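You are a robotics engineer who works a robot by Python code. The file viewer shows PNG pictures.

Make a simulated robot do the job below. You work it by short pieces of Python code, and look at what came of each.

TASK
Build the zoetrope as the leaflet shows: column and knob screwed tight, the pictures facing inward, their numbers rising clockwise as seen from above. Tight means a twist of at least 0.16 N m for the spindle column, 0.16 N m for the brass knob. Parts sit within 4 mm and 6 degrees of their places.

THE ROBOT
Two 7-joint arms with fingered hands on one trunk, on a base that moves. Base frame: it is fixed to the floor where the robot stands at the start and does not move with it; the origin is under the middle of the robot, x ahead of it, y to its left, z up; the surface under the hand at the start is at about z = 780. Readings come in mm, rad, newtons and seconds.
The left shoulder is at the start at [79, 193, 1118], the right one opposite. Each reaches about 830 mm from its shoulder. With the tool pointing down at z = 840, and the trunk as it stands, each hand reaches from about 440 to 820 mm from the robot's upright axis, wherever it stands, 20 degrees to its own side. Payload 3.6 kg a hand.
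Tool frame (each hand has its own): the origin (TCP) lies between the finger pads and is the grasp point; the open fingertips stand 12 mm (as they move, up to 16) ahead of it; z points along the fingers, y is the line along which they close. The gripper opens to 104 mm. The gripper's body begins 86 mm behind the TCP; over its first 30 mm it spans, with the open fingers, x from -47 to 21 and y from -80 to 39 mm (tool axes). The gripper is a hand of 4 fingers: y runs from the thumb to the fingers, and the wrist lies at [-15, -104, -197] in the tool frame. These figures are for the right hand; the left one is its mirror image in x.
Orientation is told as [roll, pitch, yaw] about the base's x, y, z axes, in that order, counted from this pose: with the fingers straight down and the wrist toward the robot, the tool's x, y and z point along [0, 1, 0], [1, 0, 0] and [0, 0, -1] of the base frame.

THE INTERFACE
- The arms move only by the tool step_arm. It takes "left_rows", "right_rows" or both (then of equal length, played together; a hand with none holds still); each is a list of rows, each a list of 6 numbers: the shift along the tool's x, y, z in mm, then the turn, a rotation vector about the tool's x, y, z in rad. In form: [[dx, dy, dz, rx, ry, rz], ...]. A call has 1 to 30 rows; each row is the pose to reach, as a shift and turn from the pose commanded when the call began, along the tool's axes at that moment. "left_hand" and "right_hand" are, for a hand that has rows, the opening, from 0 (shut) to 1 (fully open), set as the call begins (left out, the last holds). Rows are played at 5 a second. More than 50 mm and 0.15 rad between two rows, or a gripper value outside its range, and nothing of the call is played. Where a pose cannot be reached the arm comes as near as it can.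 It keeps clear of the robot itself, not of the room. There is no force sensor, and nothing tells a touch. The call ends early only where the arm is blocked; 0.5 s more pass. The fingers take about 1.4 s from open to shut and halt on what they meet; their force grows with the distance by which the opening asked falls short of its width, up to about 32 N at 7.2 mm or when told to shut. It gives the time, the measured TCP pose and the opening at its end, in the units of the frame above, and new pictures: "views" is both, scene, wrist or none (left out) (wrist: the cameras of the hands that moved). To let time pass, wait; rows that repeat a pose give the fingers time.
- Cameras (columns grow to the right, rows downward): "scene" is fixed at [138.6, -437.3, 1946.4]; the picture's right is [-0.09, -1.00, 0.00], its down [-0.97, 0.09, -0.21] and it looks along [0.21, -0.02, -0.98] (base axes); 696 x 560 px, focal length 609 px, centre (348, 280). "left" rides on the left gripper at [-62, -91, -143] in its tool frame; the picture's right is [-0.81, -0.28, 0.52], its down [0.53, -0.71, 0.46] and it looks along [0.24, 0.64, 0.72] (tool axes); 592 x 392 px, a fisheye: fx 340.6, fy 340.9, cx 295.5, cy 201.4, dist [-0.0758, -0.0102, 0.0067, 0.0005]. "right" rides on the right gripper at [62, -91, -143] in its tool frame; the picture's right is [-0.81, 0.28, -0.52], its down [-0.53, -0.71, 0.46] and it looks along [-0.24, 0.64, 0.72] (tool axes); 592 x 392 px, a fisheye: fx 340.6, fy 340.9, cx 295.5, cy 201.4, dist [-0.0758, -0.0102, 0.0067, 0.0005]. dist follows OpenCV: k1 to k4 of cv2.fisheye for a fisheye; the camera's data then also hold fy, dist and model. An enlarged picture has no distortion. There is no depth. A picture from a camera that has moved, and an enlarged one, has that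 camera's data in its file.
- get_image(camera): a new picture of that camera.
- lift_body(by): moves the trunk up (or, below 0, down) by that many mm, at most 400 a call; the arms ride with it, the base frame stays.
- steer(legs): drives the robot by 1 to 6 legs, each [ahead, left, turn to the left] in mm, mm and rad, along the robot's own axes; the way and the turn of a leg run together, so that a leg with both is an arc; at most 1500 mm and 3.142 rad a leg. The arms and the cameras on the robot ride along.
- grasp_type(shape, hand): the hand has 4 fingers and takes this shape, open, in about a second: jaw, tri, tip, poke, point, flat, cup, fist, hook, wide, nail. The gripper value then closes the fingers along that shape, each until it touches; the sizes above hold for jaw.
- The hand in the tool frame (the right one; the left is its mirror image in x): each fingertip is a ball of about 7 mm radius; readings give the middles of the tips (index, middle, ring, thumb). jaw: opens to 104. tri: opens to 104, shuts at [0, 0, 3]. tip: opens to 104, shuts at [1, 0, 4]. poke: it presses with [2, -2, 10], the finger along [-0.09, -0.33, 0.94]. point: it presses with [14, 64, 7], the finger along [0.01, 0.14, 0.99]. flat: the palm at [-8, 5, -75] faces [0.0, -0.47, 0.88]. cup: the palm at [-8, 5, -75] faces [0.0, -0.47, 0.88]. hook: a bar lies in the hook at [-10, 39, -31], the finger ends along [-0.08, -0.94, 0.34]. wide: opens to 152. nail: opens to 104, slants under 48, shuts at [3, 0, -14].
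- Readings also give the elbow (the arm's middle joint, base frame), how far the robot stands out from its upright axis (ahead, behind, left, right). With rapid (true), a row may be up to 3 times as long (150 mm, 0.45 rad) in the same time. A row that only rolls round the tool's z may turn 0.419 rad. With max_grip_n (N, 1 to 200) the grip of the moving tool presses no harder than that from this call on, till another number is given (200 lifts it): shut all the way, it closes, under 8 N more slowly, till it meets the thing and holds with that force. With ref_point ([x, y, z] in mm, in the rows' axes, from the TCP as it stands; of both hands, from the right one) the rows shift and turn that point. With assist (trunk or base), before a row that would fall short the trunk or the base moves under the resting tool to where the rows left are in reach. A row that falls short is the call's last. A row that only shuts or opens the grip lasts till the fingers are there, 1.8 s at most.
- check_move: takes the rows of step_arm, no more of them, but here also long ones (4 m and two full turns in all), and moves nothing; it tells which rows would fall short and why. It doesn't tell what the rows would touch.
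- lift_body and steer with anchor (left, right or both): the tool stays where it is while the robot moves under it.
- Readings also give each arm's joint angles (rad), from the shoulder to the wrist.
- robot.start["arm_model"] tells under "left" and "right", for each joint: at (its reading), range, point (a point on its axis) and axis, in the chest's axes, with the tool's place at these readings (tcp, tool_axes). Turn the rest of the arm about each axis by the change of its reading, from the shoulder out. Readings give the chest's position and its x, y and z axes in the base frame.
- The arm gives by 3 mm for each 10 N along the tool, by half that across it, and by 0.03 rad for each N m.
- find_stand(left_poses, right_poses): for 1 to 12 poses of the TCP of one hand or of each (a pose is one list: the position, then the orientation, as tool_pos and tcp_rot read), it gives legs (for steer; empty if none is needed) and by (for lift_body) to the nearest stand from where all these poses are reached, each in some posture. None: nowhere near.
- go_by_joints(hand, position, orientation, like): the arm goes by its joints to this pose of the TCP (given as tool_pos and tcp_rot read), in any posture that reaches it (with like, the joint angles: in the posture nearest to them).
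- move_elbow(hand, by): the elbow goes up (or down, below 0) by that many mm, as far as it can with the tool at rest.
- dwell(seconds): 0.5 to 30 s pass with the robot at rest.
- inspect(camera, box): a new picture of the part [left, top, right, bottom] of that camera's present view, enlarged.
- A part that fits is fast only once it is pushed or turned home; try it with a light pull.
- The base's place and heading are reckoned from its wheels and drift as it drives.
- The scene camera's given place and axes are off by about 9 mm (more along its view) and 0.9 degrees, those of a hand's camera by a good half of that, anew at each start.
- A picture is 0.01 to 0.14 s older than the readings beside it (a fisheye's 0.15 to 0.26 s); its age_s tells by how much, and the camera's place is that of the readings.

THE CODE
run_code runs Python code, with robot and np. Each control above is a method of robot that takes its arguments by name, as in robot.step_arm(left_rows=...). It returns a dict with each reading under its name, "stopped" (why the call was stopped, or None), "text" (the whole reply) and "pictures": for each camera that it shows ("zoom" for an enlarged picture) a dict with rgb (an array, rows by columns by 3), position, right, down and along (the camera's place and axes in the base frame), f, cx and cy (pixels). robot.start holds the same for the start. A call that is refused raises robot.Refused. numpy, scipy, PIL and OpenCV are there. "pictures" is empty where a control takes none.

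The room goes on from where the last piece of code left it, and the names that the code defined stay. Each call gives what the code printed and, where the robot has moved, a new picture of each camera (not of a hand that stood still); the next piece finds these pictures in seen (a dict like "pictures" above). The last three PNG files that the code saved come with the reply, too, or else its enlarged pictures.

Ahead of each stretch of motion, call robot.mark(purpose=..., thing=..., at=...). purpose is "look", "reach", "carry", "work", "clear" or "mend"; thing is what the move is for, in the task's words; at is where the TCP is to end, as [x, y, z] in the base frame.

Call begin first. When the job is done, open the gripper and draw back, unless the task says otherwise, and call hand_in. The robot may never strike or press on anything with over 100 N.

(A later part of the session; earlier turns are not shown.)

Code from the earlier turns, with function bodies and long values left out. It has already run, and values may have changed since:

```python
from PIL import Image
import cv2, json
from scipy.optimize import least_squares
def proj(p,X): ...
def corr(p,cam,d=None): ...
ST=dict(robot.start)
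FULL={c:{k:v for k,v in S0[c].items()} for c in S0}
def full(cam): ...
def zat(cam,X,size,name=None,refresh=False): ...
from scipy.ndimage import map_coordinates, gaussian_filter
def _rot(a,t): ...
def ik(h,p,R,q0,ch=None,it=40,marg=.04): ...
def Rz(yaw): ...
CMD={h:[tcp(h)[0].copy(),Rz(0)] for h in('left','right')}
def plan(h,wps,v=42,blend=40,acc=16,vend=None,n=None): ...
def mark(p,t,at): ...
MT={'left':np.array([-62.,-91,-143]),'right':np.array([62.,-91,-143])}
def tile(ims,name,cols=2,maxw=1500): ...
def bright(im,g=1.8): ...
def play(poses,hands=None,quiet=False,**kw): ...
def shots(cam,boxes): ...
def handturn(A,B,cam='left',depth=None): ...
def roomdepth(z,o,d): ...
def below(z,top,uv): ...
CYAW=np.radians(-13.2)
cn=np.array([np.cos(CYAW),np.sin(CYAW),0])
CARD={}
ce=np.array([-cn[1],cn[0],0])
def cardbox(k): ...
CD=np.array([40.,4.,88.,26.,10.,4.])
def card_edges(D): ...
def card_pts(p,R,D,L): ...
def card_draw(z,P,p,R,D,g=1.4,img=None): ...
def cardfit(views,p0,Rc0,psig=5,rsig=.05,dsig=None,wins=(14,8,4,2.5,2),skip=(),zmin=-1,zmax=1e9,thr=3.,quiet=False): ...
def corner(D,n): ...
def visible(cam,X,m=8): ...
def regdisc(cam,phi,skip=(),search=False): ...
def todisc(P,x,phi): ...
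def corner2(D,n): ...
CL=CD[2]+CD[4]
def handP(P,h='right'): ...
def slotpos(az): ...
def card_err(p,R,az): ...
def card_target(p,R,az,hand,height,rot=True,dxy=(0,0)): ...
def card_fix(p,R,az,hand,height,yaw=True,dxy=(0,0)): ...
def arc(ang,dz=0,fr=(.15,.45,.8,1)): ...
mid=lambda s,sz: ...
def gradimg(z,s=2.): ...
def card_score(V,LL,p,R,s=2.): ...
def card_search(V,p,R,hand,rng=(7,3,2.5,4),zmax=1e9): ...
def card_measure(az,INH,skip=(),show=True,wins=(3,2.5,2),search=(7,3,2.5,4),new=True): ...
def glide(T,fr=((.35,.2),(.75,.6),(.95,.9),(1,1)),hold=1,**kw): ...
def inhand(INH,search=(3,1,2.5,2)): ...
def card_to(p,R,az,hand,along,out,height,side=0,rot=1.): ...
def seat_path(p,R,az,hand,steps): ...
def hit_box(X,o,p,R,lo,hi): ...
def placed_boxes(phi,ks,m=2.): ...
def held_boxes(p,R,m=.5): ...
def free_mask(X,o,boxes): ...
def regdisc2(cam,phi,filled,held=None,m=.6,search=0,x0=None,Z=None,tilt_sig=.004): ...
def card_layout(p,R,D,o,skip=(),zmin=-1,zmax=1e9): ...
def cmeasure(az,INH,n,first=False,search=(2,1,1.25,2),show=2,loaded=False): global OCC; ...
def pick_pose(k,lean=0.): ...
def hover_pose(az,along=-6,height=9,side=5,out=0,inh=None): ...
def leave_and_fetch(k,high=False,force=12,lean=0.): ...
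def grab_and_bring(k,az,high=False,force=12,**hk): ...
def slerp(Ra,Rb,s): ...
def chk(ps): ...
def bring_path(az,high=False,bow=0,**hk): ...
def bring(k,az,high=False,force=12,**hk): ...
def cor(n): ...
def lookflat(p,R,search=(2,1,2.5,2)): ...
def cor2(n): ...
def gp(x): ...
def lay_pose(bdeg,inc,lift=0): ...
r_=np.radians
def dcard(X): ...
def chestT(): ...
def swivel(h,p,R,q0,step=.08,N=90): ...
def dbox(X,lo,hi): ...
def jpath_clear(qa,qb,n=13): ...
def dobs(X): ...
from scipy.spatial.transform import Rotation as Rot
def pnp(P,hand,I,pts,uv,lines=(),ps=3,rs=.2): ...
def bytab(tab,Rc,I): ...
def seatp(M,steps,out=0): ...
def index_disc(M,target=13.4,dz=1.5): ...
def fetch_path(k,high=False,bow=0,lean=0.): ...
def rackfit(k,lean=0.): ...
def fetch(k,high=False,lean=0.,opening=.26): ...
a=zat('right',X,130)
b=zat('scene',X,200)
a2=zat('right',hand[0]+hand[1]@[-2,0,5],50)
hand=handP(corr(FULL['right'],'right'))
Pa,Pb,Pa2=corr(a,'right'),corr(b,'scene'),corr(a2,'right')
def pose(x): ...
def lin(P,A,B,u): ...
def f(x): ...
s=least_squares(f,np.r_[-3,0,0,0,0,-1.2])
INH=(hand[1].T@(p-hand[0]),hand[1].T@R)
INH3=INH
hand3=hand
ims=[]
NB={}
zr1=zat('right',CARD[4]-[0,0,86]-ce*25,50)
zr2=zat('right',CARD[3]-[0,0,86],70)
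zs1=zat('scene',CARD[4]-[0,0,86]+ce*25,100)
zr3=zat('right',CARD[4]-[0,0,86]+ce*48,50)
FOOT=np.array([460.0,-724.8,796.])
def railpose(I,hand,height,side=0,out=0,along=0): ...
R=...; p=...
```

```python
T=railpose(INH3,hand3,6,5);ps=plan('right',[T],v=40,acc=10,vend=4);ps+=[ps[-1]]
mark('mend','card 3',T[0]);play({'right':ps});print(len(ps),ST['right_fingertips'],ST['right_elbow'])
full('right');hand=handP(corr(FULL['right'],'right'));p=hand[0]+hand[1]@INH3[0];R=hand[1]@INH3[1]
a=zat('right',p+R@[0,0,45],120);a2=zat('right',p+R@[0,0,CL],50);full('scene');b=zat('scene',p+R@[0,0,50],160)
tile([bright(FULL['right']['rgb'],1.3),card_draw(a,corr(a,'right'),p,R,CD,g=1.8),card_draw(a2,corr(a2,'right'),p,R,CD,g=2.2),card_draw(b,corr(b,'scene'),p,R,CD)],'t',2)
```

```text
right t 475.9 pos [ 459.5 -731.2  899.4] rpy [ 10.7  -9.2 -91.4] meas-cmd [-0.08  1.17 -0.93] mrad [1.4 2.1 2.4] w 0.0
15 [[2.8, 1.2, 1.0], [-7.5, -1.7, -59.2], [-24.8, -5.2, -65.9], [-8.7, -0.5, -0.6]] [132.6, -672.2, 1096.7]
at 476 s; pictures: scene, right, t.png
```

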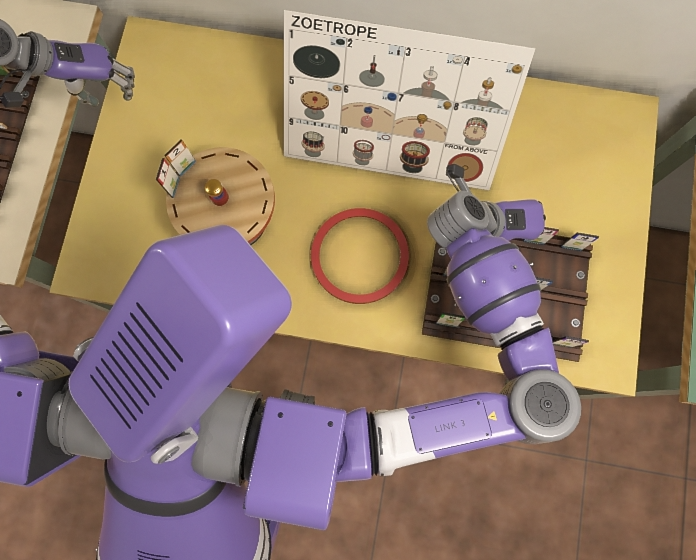

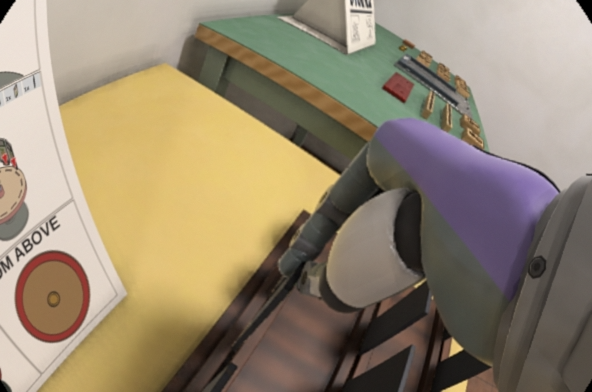

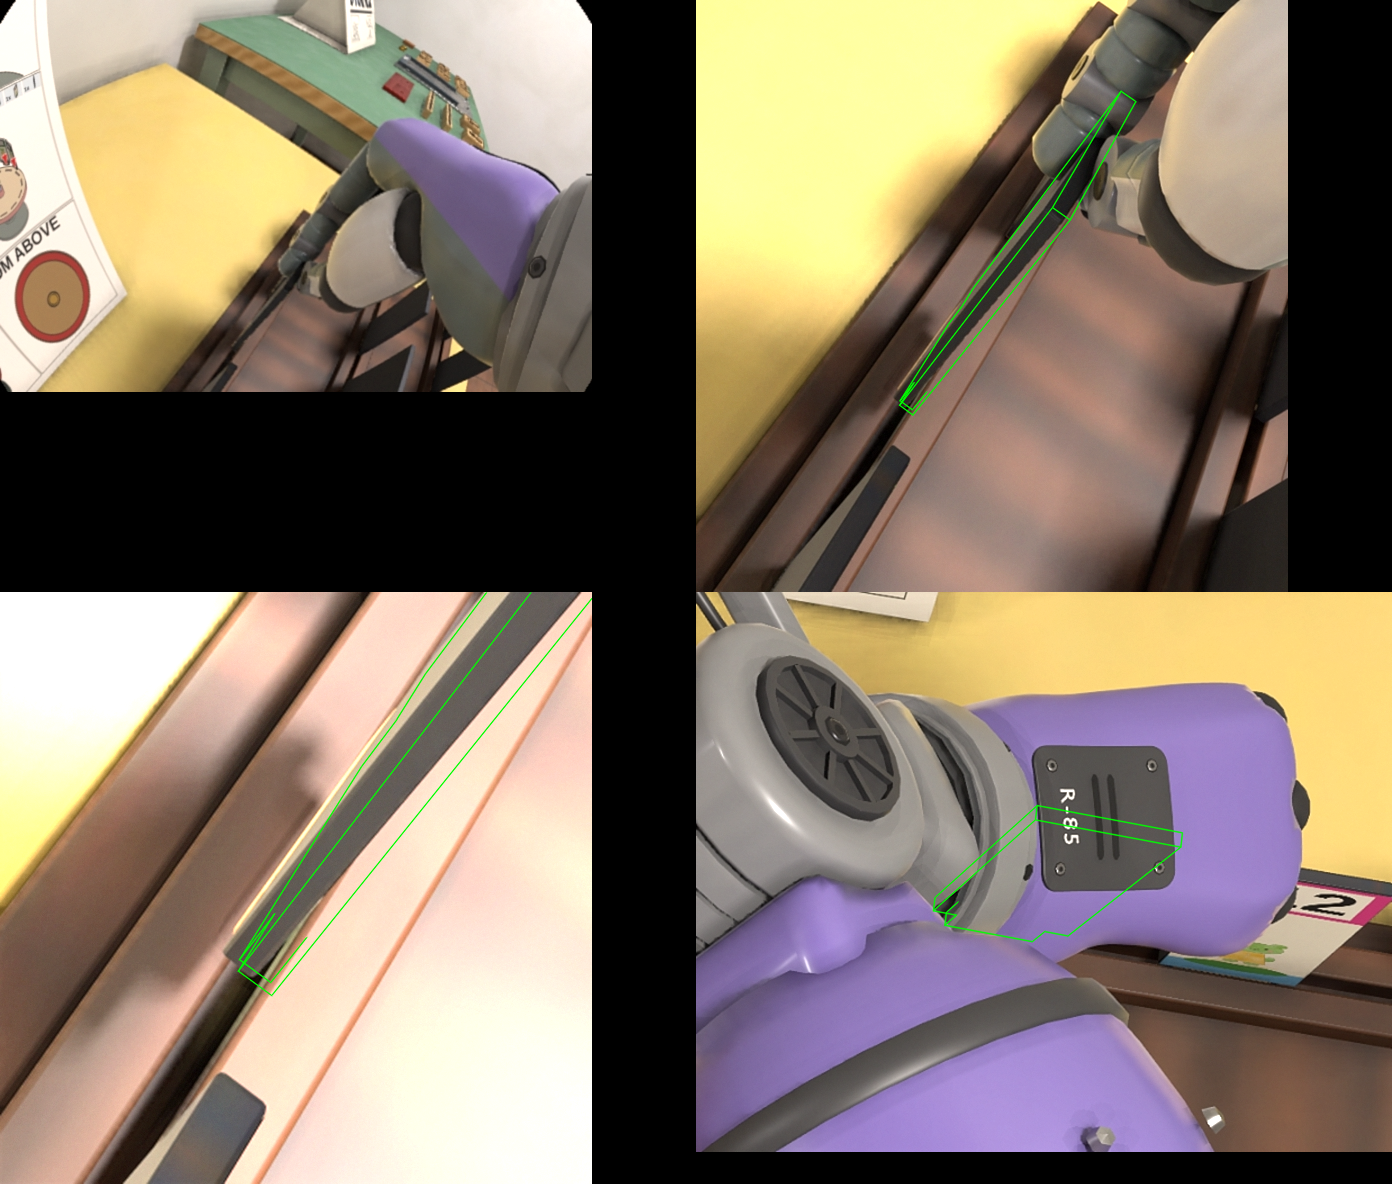

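```python
def edgeon(I,wins=(12,8,5,3,2.5)):
    full('right');hand=handP(corr(FULL['right'],'right'));p=hand[0]+hand[1]@I[0];R=hand[1]@I[1]
    a=zat('right',p+R@[0,0,45],120);a2=zat('right',p+R@[5,0,CL-8],62);a3=zat('right',p+R@[8,0,5],45);V=[(z,corr(z,'right')) for z in(a,a2,a3)]
    p,R,_=cardfit(V,p,R,psig=1,rsig=.03,wins=wins,thr=2);I=(hand[1].T@(p-hand[0]),hand[1].T@R)
    print('in hand',I[0],np.degrees(Rot.from_matrix(I[1]).as_rotvec()),cardfit.q)
    print('vs rail',np.degrees(Rot.from_matrix(Rz(CYAW).T@R).as_rotvec()),[np.round([(X-FOOT)@ce,(X-FOOT)@cn,X[2]-796],2) for X in(p+R@[12.9,0,CL],p+R@[-12.9,0,CL])])
    ims=[]
    for z,P in V:
        im=card_draw(z,P,p,R,CD,g=1.6)
        for o in(-2.4,2.4): cv2.polylines(im,[np.int32(np.round(proj(P,FOOT+cn*o+np.outer(np.linspace(-50,60,12),ce))*16))],False,(255,0,255),1,cv2.LINE_AA,4)
        ims.append(im)
    tile([ims[1],bright(a2['rgb'],1.6),ims[0],ims[2]],'t',2);return I,hand,V
I3,hand,V=edgeon(INH3)
```

```text
in hand [-3.57  0.17  0.03] [ 16.65   0.92 -72.69] (np.int64(75), 87, 159)
vs rail [-0.68  4.19  2.99] [array([9.93, 0.59, 8.45]), array([-15.77,  -0.74,   6.56])]
at 476 s; pictures: t.png
```

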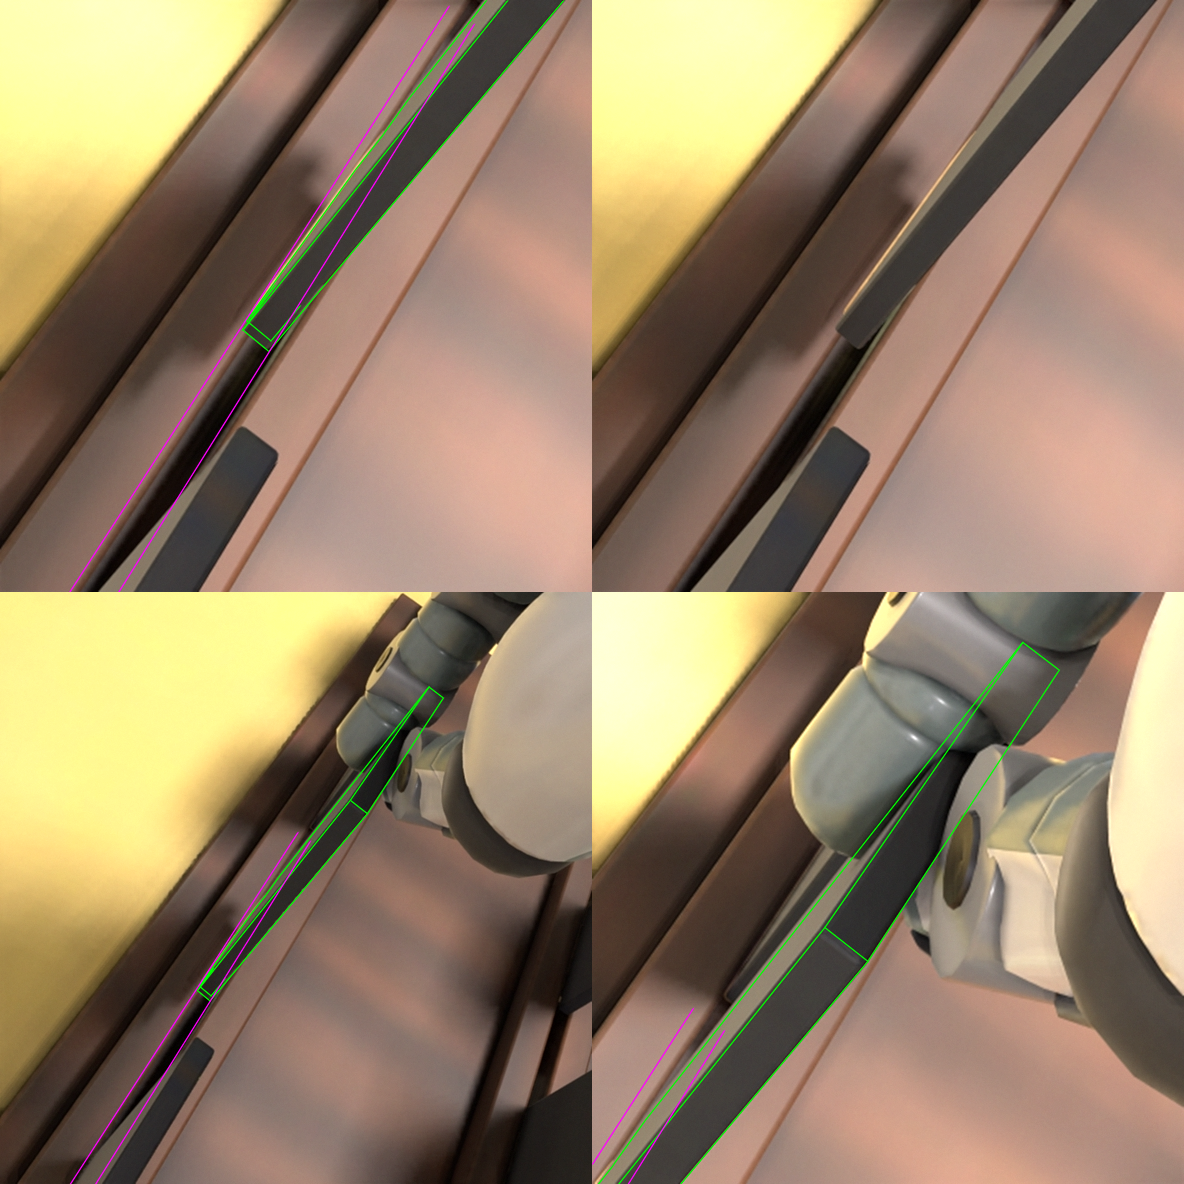

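```python
def rectify(z,P,O,ex,ey,xr,yr,k=20):
    xs=np.arange(xr[0],xr[1],1/k);ys=np.arange(yr[0],yr[1],1/k);G=O+xs[None,:,None]*ex+ys[:,None,None]*ey
    uv=proj(P,G.reshape(-1,3)).reshape(len(ys),len(xs),2).astype(np.float32);return cv2.remap(z['rgb'],uv[...,0],uv[...,1],cv2.INTER_CUBIC)
zz=zat('right',FOOT+ce*10,90);Pz=corr(zz,'right')
im=bright(rectify(zz,Pz,FOOT,cn,ce,(-16,16),(-50,55),k=12),1.7).copy()
for o in range(-15,16): cv2.line(im,((o+16)*12,0),((o+16)*12,25 if o%5==0 else 10),(0,255,255),1)
for o in range(-15,16): cv2.line(im,((o+16)*12,1000),((o+16)*12,1020 if o%5==0 else 1008),(0,255,255),1)
Image.fromarray(im).save('u.png')
g=rectify(zz,Pz,FOOT,cn,ce,(-14,14),(26,34),k=5)[...,0].mean(0)
print([(round(-14+i/5,1),int(v)) for i,v in enumerate(g) if i%2==0])
print((Pz['position']-FOOT)@cn,(Pz['position']-FOOT)@ce,Pz['position'][2]-796)
```

```text
[(-14.0, 100), (-13.6, 95), (-13.2, 86), (-12.8, 103), (-12.4, 113), (-12.0, 113), (-11.6, 113), (-11.2, 112), (-10.8, 112), (-10.4, 54), (-10.0, 27), (-9.6, 34), (-9.2, 35), (-8.8, 36), (-8.4, 36), (-8.0, 36), (-7.6, 36), (-7.2, 36), (-6.8, 36), (-6.4, 36), (-6.0, 36), (-5.6, 36), (-5.2, 36), (-4.8, 37), (-4.4, 36), (-4.0, 54), (-3.6, 79), (-3.2, 79), (-2.8, 79), (-2.4, 62), (-2.0, 41), (-1.6, 19), (-1.2, 10), (-0.8, 8), (-0.4, 9), (0.0, 14), (0.4, 30), (0.8, 47), (1.2, 54), (1.6, 63), (2.0, 78), (2.4, 85), (2.8, 84), (3.2, 83), (3.6, 82), (4.0, 81), (4.4, 80), (4.8, 79), (5.2, 77), (5.6, 76), (6.0, 74), (6.4, 73), (6.8, 71), (7.2, 69), (7.6, 68), (8.0, 67), (8.4, 66), (8.8, 66), (9.2, 65), (9.6, 64), (10.0, 64), (10.4, 64), (10.8, 57), (11.2, 56), (11.6, 44), (12.0, 15), (12.4, 20), (12.8, 20), (13.2, 29), (13.6, 35)]
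11.464428230272027 109.46664865526732 243.924373277036
at 476 s; pictures: u.png
```

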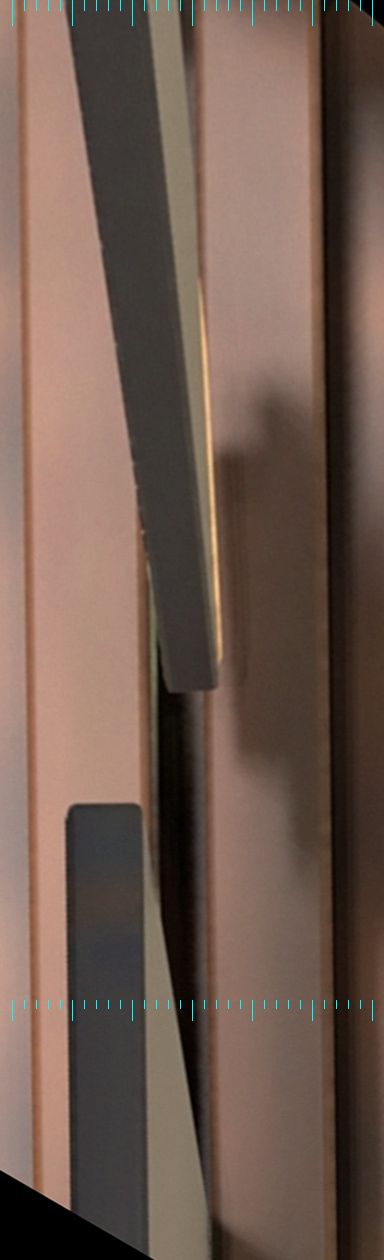

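```python
FOOT=FOOT-cn*1.25;RAILR=Rz(CYAW)@_rot((0,0,1),r_(.7))
def railpose(I,hand,height,side=0,out=0,along=0):
    Rc=RAILR@_rot((0,1,0),np.radians(side));Rh=Rc@I[1].T
    tab=FOOT+[0,0,height]+cn*out+ce*along;ph=tab-Rc@[0,0,CL]-Rh@I[0]
    pc,Rc_=CMD['right'];return pc+(ph-hand[0]),Rh@hand[1].T@Rc_
T=railpose(I3,hand,3.3,5,along=-2);glide(T,fr=((.6,.3),(1,.8),(1,1)),hold=1)
I3,hand,V=edgeon(I3,wins=(6,4,3,2.5));print(ST['right_fingertips'])
def railview():
    zz=zat('right',FOOT+ce*10,90);Pz=corr(zz,'right')
    im=bright(rectify(zz,Pz,FOOT,cn,ce,(-16,16),(-35,45),k=12),1.7).copy()
    for o in range(-15,16): cv2.line(im,((o+16)*12,0),((o+16)*12,25 if o%5==0 else 10),(0,255,255),1)
    for o in(-2.35,2.35): cv2.line(im,(int((o+16-.42)*12),0),(int((o+16+.55)*12),960),(255,0,255),1)
    Image.fromarray(im).save('u.png')
railview()
```

```text
right t 476.8 pos [ 459.9 -730.8  896.2] rpy [ 10.7  -8.4 -89.5] meas-cmd [0.35 1.97 0.2 ] mrad [-0.6 -4.  -4.1] w 0.0
in hand [-3.9   0.41  0.7 ] [ 16.66   1.09 -72.63] (np.int64(76), 89, 159)
vs rail [-0.36  5.12  1.31] [array([12.5 ,  0.05,  3.3 ]), array([-13.2 ,  -0.53,   1.  ])]
[[2.8, 1.2, 1.0], [-7.5, -1.7, -59.2], [-24.8, -5.2, -65.9], [-8.7, -0.5, -0.6]]
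at 477 s; pictures: scene, right, t.png, u.png
```

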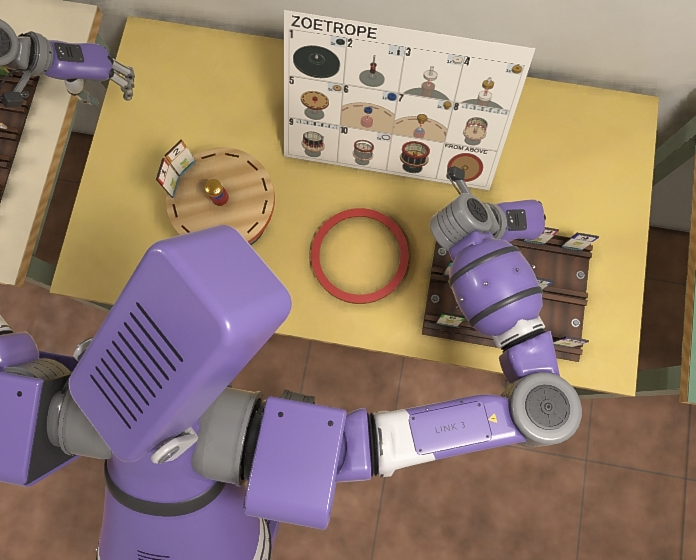

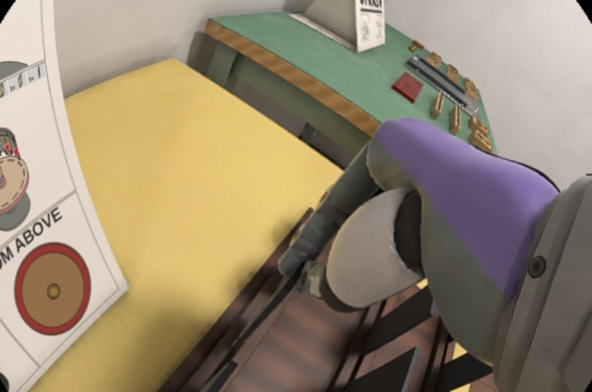

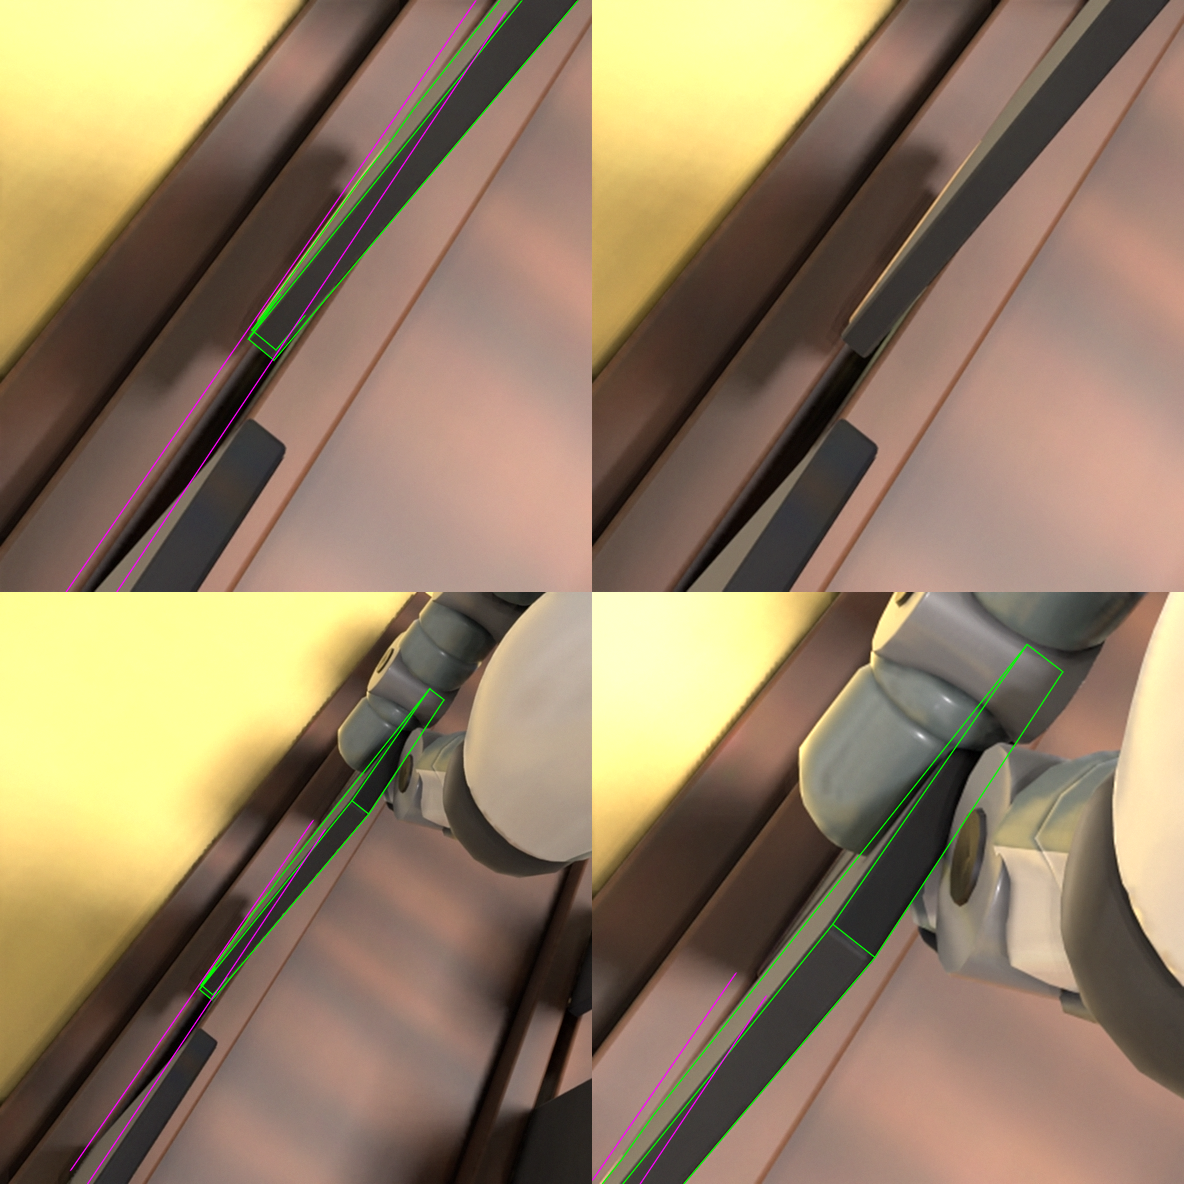

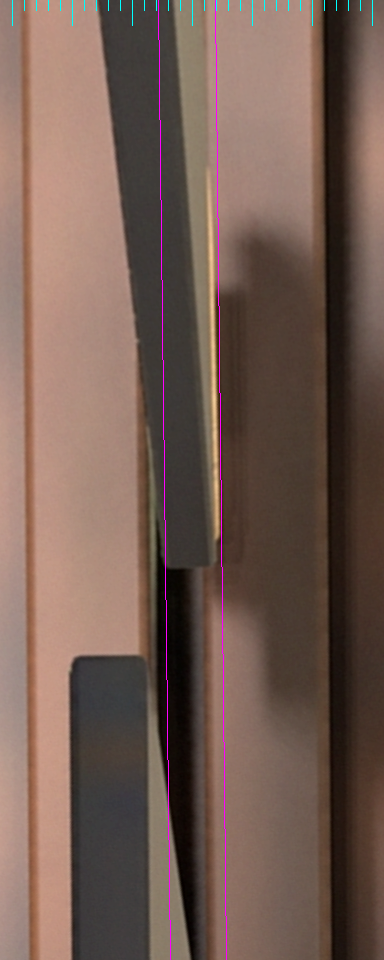

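```python
def railcentre():
    zz=zat('right',FOOT+ce*10,90);Pz=corr(zz,'right');o=[]
    for s0 in(-25,-12,0,12,25,36):
        g=gaussian_filter(rectify(zz,Pz,FOOT,cn,ce,(-18,18),(s0-3,s0+3),k=10)[...,0].astype(float).mean(0),1.5);d=np.gradient(np.log(g+5));xs=-18+np.arange(len(g))/10
        a=xs[(xs>8)&(xs<15)][np.argmin(d[(xs>8)&(xs<15)])];b=xs[(xs>-17)&(xs<-10)][np.argmin(g[(xs>-17)&(xs<-10)])];o.append((s0,a,b))
    o=np.array(o);k=np.polyfit(o[:,0],o[:,1],1);kb=np.polyfit(o[:,0],o[:,2],1);print('edges',k,kb);return (k+kb)/2
def tabvsrail(I,hand):
    k=railcentre();p=hand[0]+hand[1]@I[0];R=hand[1]@I[1];out=[]
    for X in(p+R@[12.9,0,CL],p+R@[-12.9,0,CL]):
        s=(X-FOOT)@ce;out.append((X-FOOT)@cn-np.polyval(k,s))
    print('tab off the gap centre (near end, leading end)',np.round(out,2));return np.array(out)
e=tabvsrail(I3,hand)
pc,Rc_=CMD['right'];glide((pc-cn*(e.mean()*.95),Rc_),fr=((1,1),),hold=1)
I3,hand,V=edgeon(I3,wins=(4,3,2.5));e=tabvsrail(I3,hand);railview()
```

```text
edges [ 0.01 11.21] [  0.07 -13.  ]
tab off the gap centre (near end, leading end) [0.44 0.9 ]
right t 477.3 pos [ 459.7 -730.9  896.2] rpy [ 10.7  -8.4 -89.5] meas-cmd [0.77 1.73 0.2 ] mrad [-0.6 -4.  -4.1] w 0.0
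in hand [-4.02  0.56  0.99] [ 16.69   1.16 -72.65] (np.int64(76), 87, 159)
vs rail [-0.38  5.18  1.28] [array([12.23, -0.12,  3.07]), array([-13.46,  -0.68,   0.74])]
edges [ 0.01 11.48] [  0.01 -13.6 ]
tab off the gap centre (near end, leading end) [0.84 0.5 ]
at 477 s; pictures: scene, t.png, u.png
```

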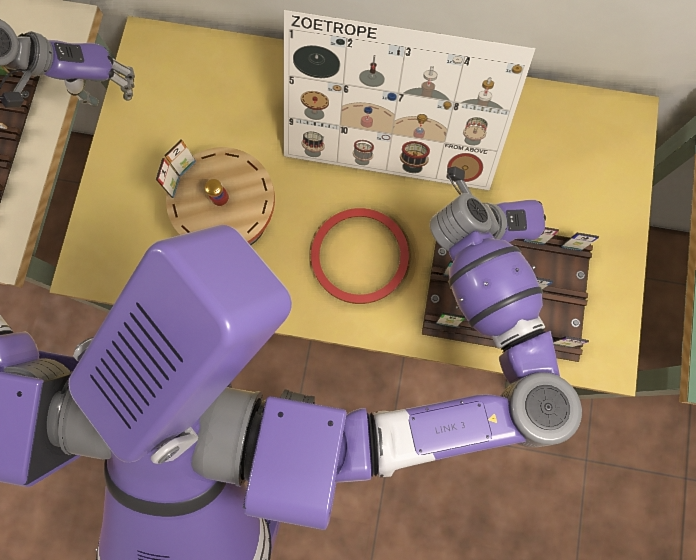

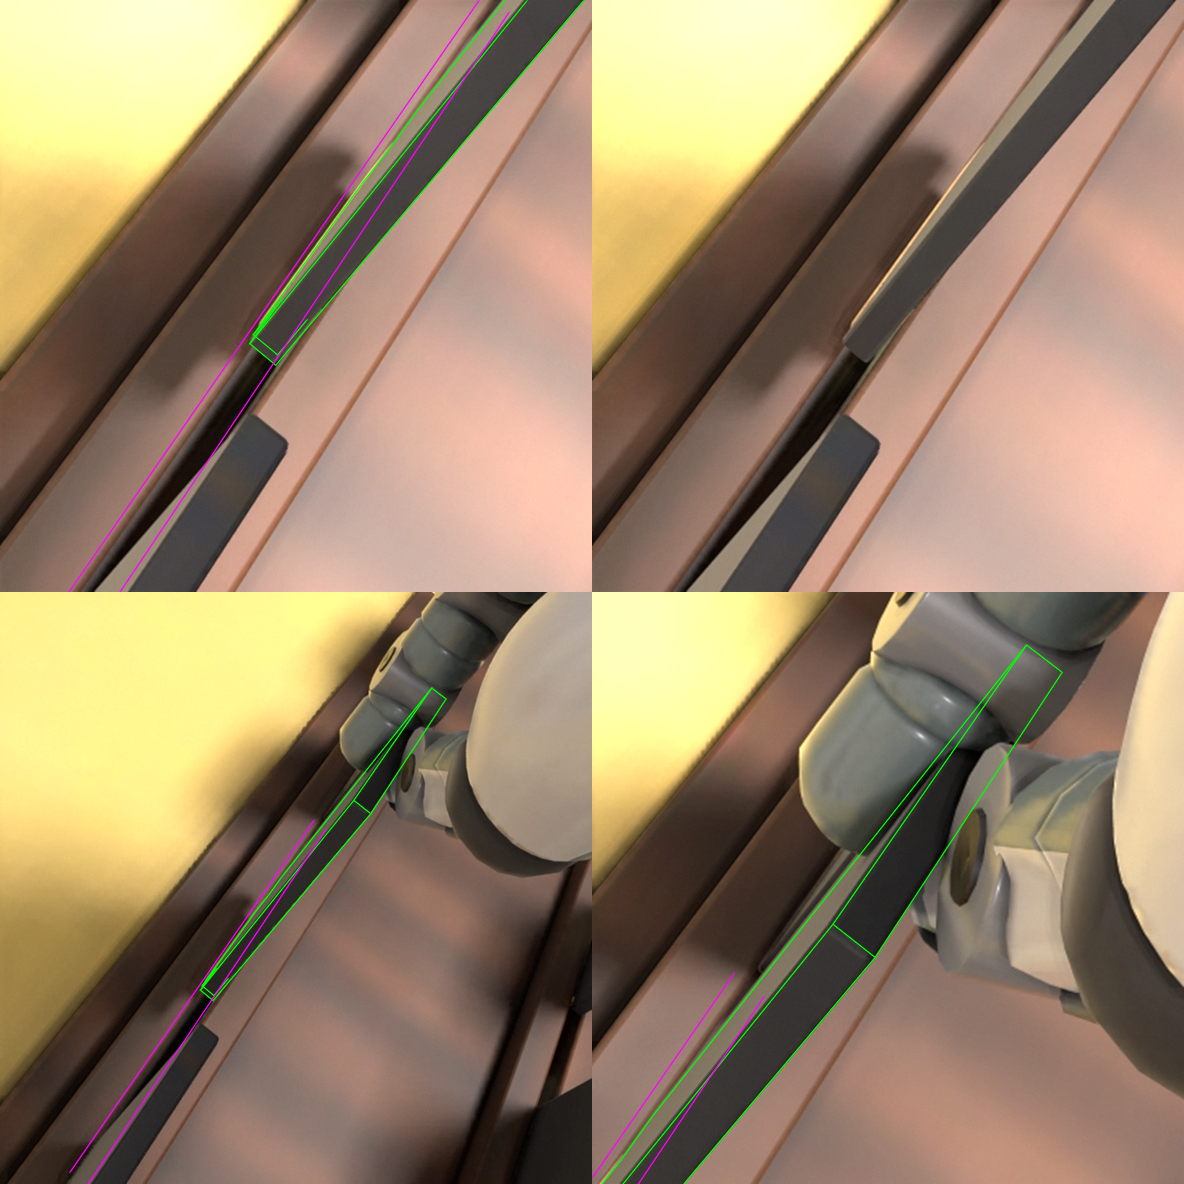

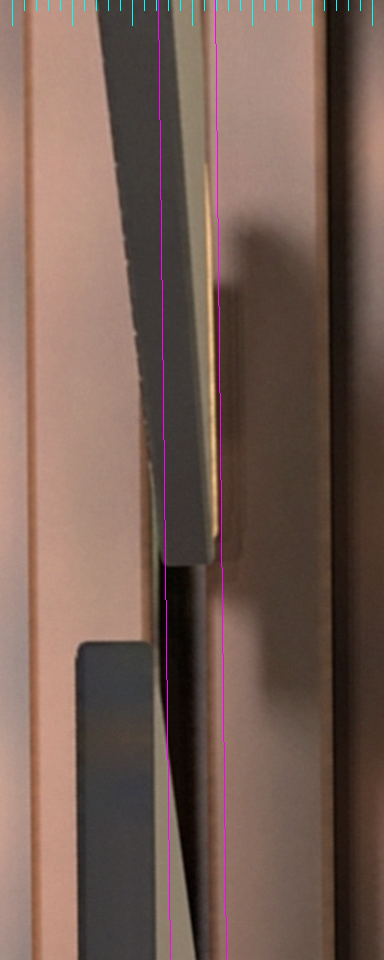

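```python
pc,Rc_=CMD['right'];p1=pc-cn*.7
play({'right':[(p1,Rc_),(p1,Rc_),(p1-[0,0,1.5],Rc_),(p1-[0,0,3.2],Rc_),(p1-[0,0,3.2],Rc_)]})
I3,hand,V=edgeon(I3,wins=(6,4,3,2.5));e=tabvsrail(I3,hand);railview();print(ST['right_fingertips'])
```

```text
right t 478.4 pos [ 458.  -733.2  892.2] rpy [ 10.7  -8.4 -89.5] meas-cmd [-0.25 -0.73 -0.6 ] mrad [-0.6 -4.  -4.1] w 0.0
in hand [-4.09  0.65  1.18] [ 16.64   1.21 -72.73] (np.int64(83), 91, 159)
vs rail [-0.41  5.14  1.12] [array([ 9.08, -0.91, -0.85]), array([-16.62,  -1.4 ,  -3.16])]
edges [ 0.01 13.29] [  0.01 -11.56]
tab off the gap centre (near end, leading end) [-1.84 -2.16]
[[2.8, 1.2, 1.0], [-7.5, -1.7, -59.2], [-24.8, -5.2, -65.9], [-8.7, -0.5, -0.6]]
at 478 s; pictures: scene, t.png, u.png
```

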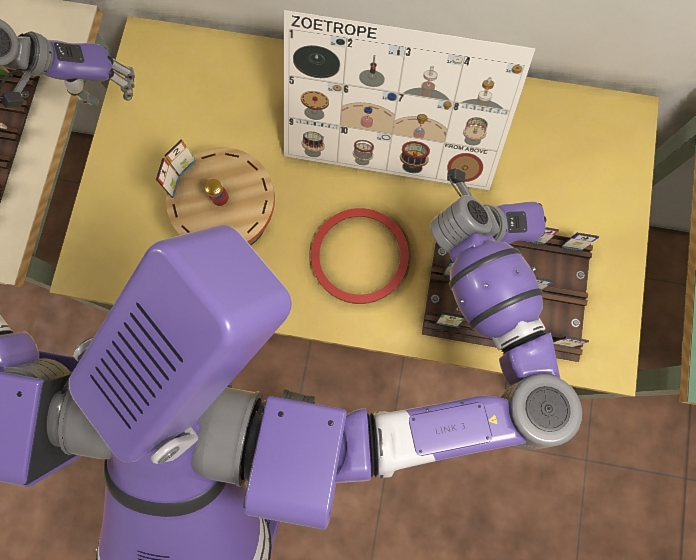

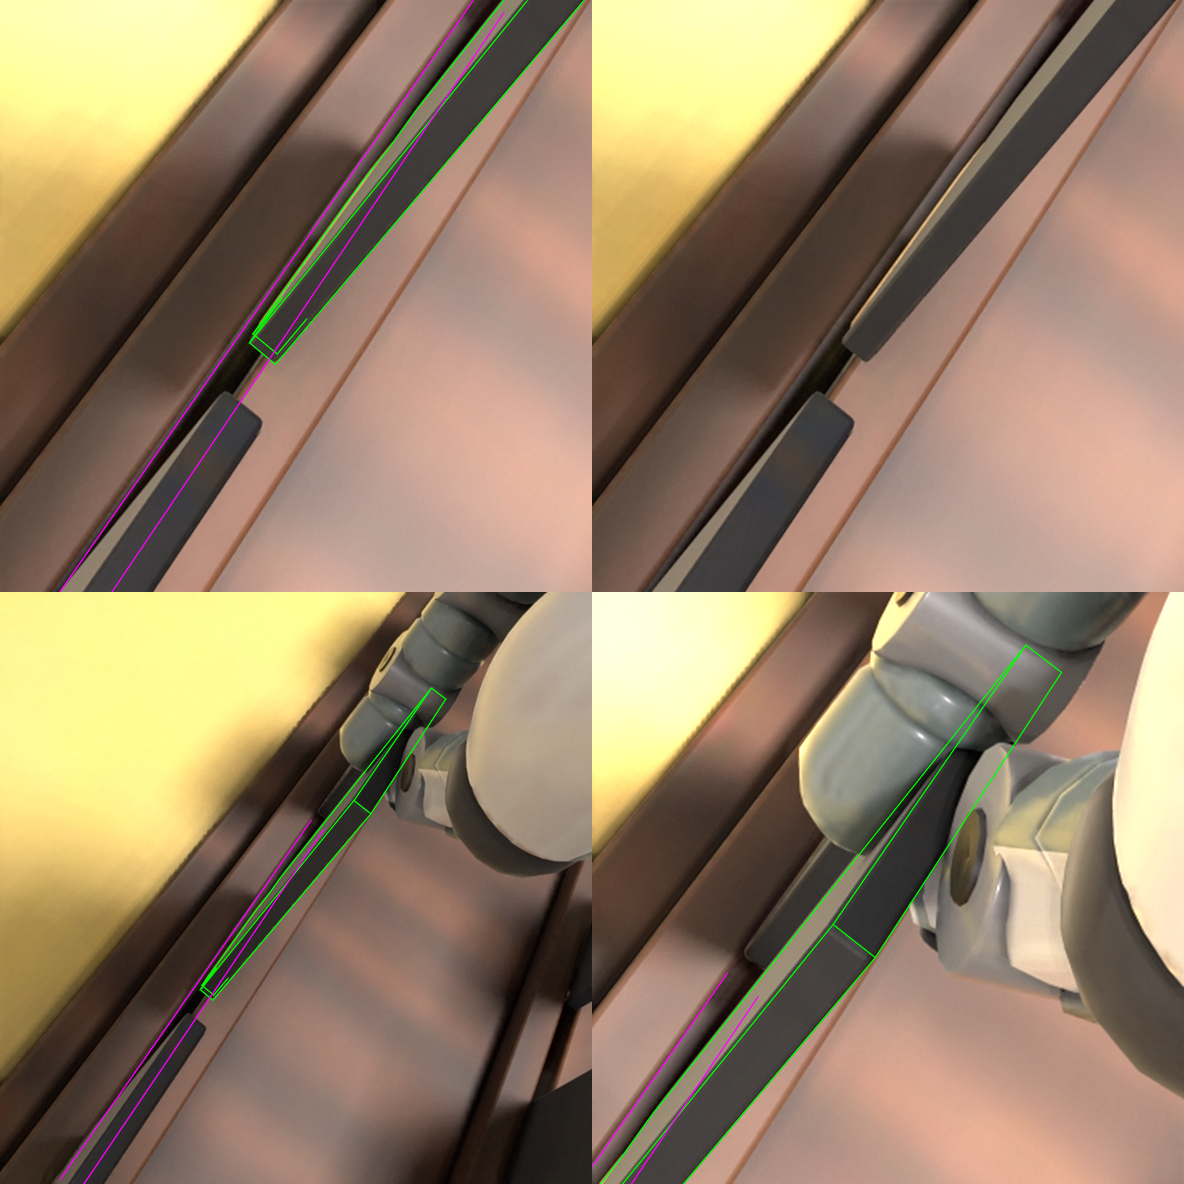

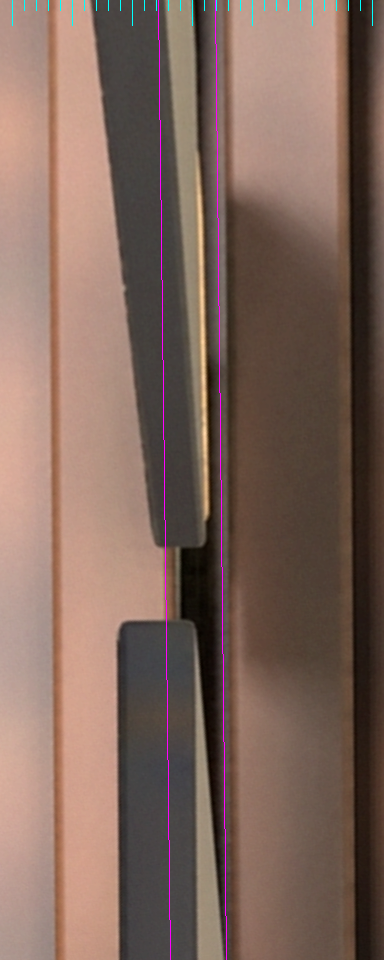

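```python
pc,Rc_=CMD['right'];p1=pc+cn*1.9
play({'right':[(pc+cn*.6+[0,0,2.2],Rc_),(p1+[0,0,2.4],Rc_),(p1+[0,0,.6],Rc_),(p1+[0,0,.6],Rc_)]})
I3,hand,V=edgeon(I3,wins=(6,4,3,2.5));e=tabvsrail(I3,hand);railview();print(ST['right_fingertips'])
```

```text
right t 479.4 pos [ 460.3 -733.2  892.7] rpy [ 10.7  -8.4 -89.5] meas-cmd [ 0.2 -0.3 -0.7] mrad [-0.6 -4.  -4.1] w 0.0
in hand [-4.03  0.58  1.01] [ 16.72   1.14 -72.53] (np.int64(74), 88, 159)
vs rail [-0.46  5.19  1.33] [array([10.03,  1.18,  0.63]), array([-15.65,   0.59,  -1.71])]
edges [ 0.01 12.2 ] [  0.01 -12.74]
tab off the gap centre (near end, leading end) [1.38 0.98]
[[2.8, 1.2, 1.0], [-7.5, -1.7, -59.2], [-24.8, -5.2, -65.9], [-8.7, -0.5, -0.6]]
at 479 s; pictures: scene, t.png, u.png
```

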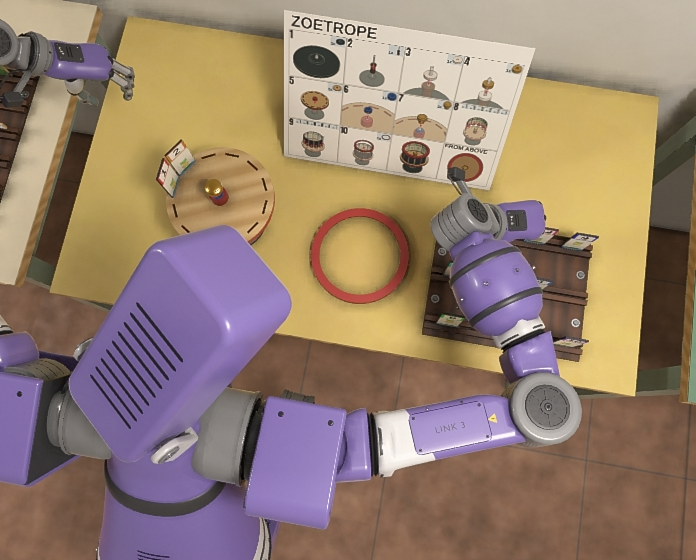

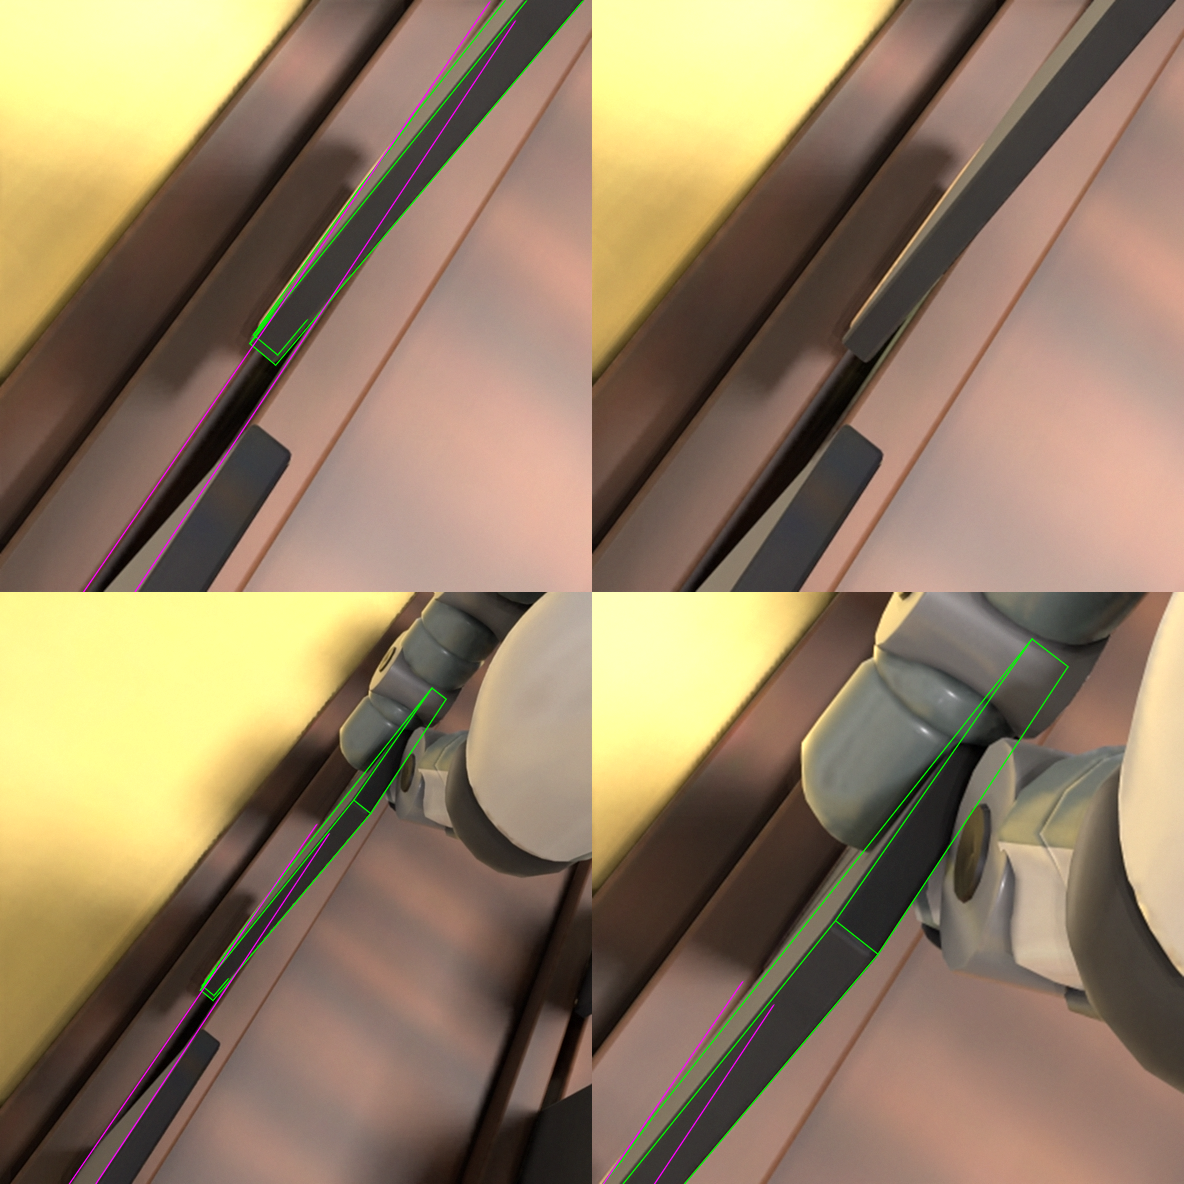

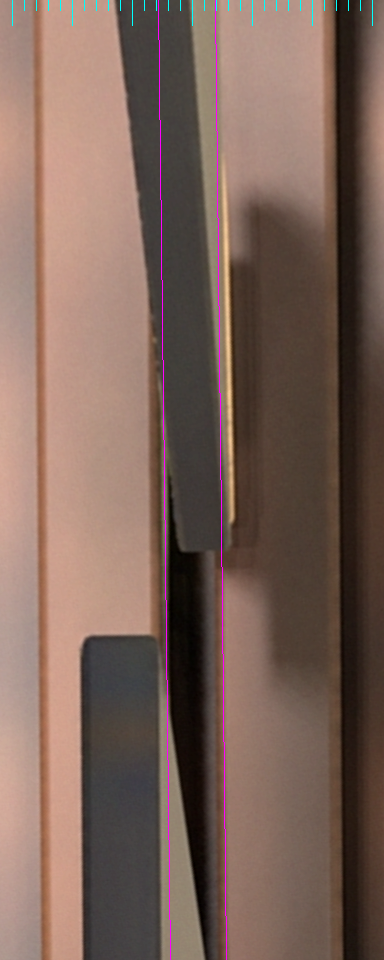

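```python
pc,Rc_=CMD['right'];p1=pc-cn*.9-[0,0,1.0]
play({'right':[(p1,Rc_),(p1,Rc_)]})
I3,hand,V=edgeon(I3,wins=(6,4,3,2.5));e=tabvsrail(I3,hand);railview();import os;os.remove('t.png')
```

```text
right t 479.9 pos [ 459.1 -732.3  890.2] rpy [ 10.7  -8.4 -89.5] meas-cmd [-0.12  0.4  -2.2 ] mrad [-0.6 -4.  -4.1] w 0.0
in hand [-3.44 -0.08 -0.4 ] [ 16.53   0.91 -72.61] (np.int64(76), 89, 159)
vs rail [-0.44  4.89  1.32] [array([12.66, -0.27,  0.04]), array([-13.04,  -0.85,  -2.16])]
edges [ 0.01 11.41] [  0.01 -13.52]
tab off the gap centre (near end, leading end) [0.67 0.31]
at 480 s; pictures: scene, u.png
```

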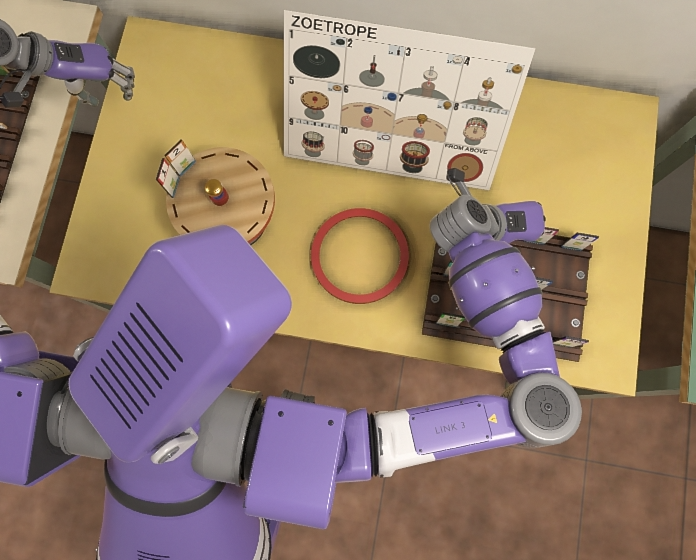

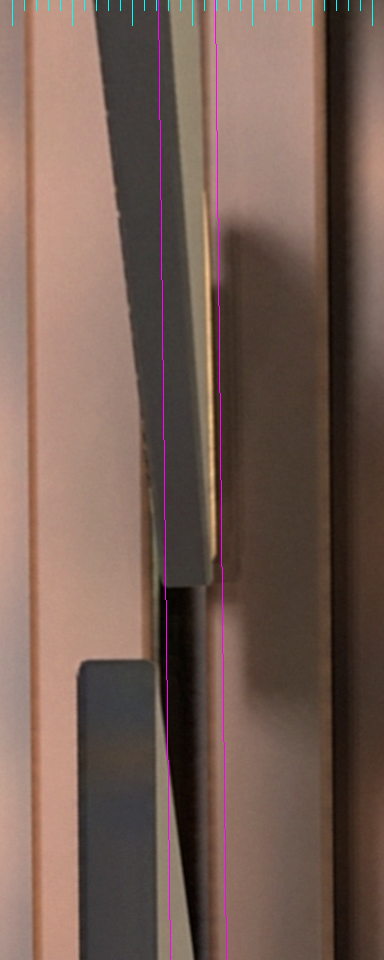

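```python
pc,Rc_=CMD['right'];p1=pc-cn*.1
play({'right':[(p1-[0,0,1.0],Rc_),(p1-[0,0,2.2],Rc_),(p1-[0,0,3.2],Rc_)]})
I3,hand,V=edgeon(I3,wins=(6,4,3,2.5));e=tabvsrail(I3,hand);railview();print(ST['right_fingertips'])
```

```text
right t 480.8 pos [ 460.3 -733.1  890.1] rpy [ 10.8  -8.4 -89.6] meas-cmd [ 1.18 -0.43  0.9 ] mrad [-0.6 -6.  -4.8] w 0.0
in hand [-3.46 -0.07 -0.33] [ 16.57   0.88 -72.56] (np.int64(73), 87, 159)
vs rail [-0.33  4.93  1.31] [array([10.54,  1.08, -1.76]), array([-15.16,   0.49,  -3.98])]
edges [ 0.01 12.22] [  0.01 -12.76]
tab off the gap centre (near end, leading end) [1.27 0.87]
[[2.8, 1.2, 1.0], [-7.5, -1.7, -59.2], [-24.8, -5.2, -65.9], [-8.7, -0.5, -0.6]]
at 481 s; pictures: scene, t.png, u.png
```

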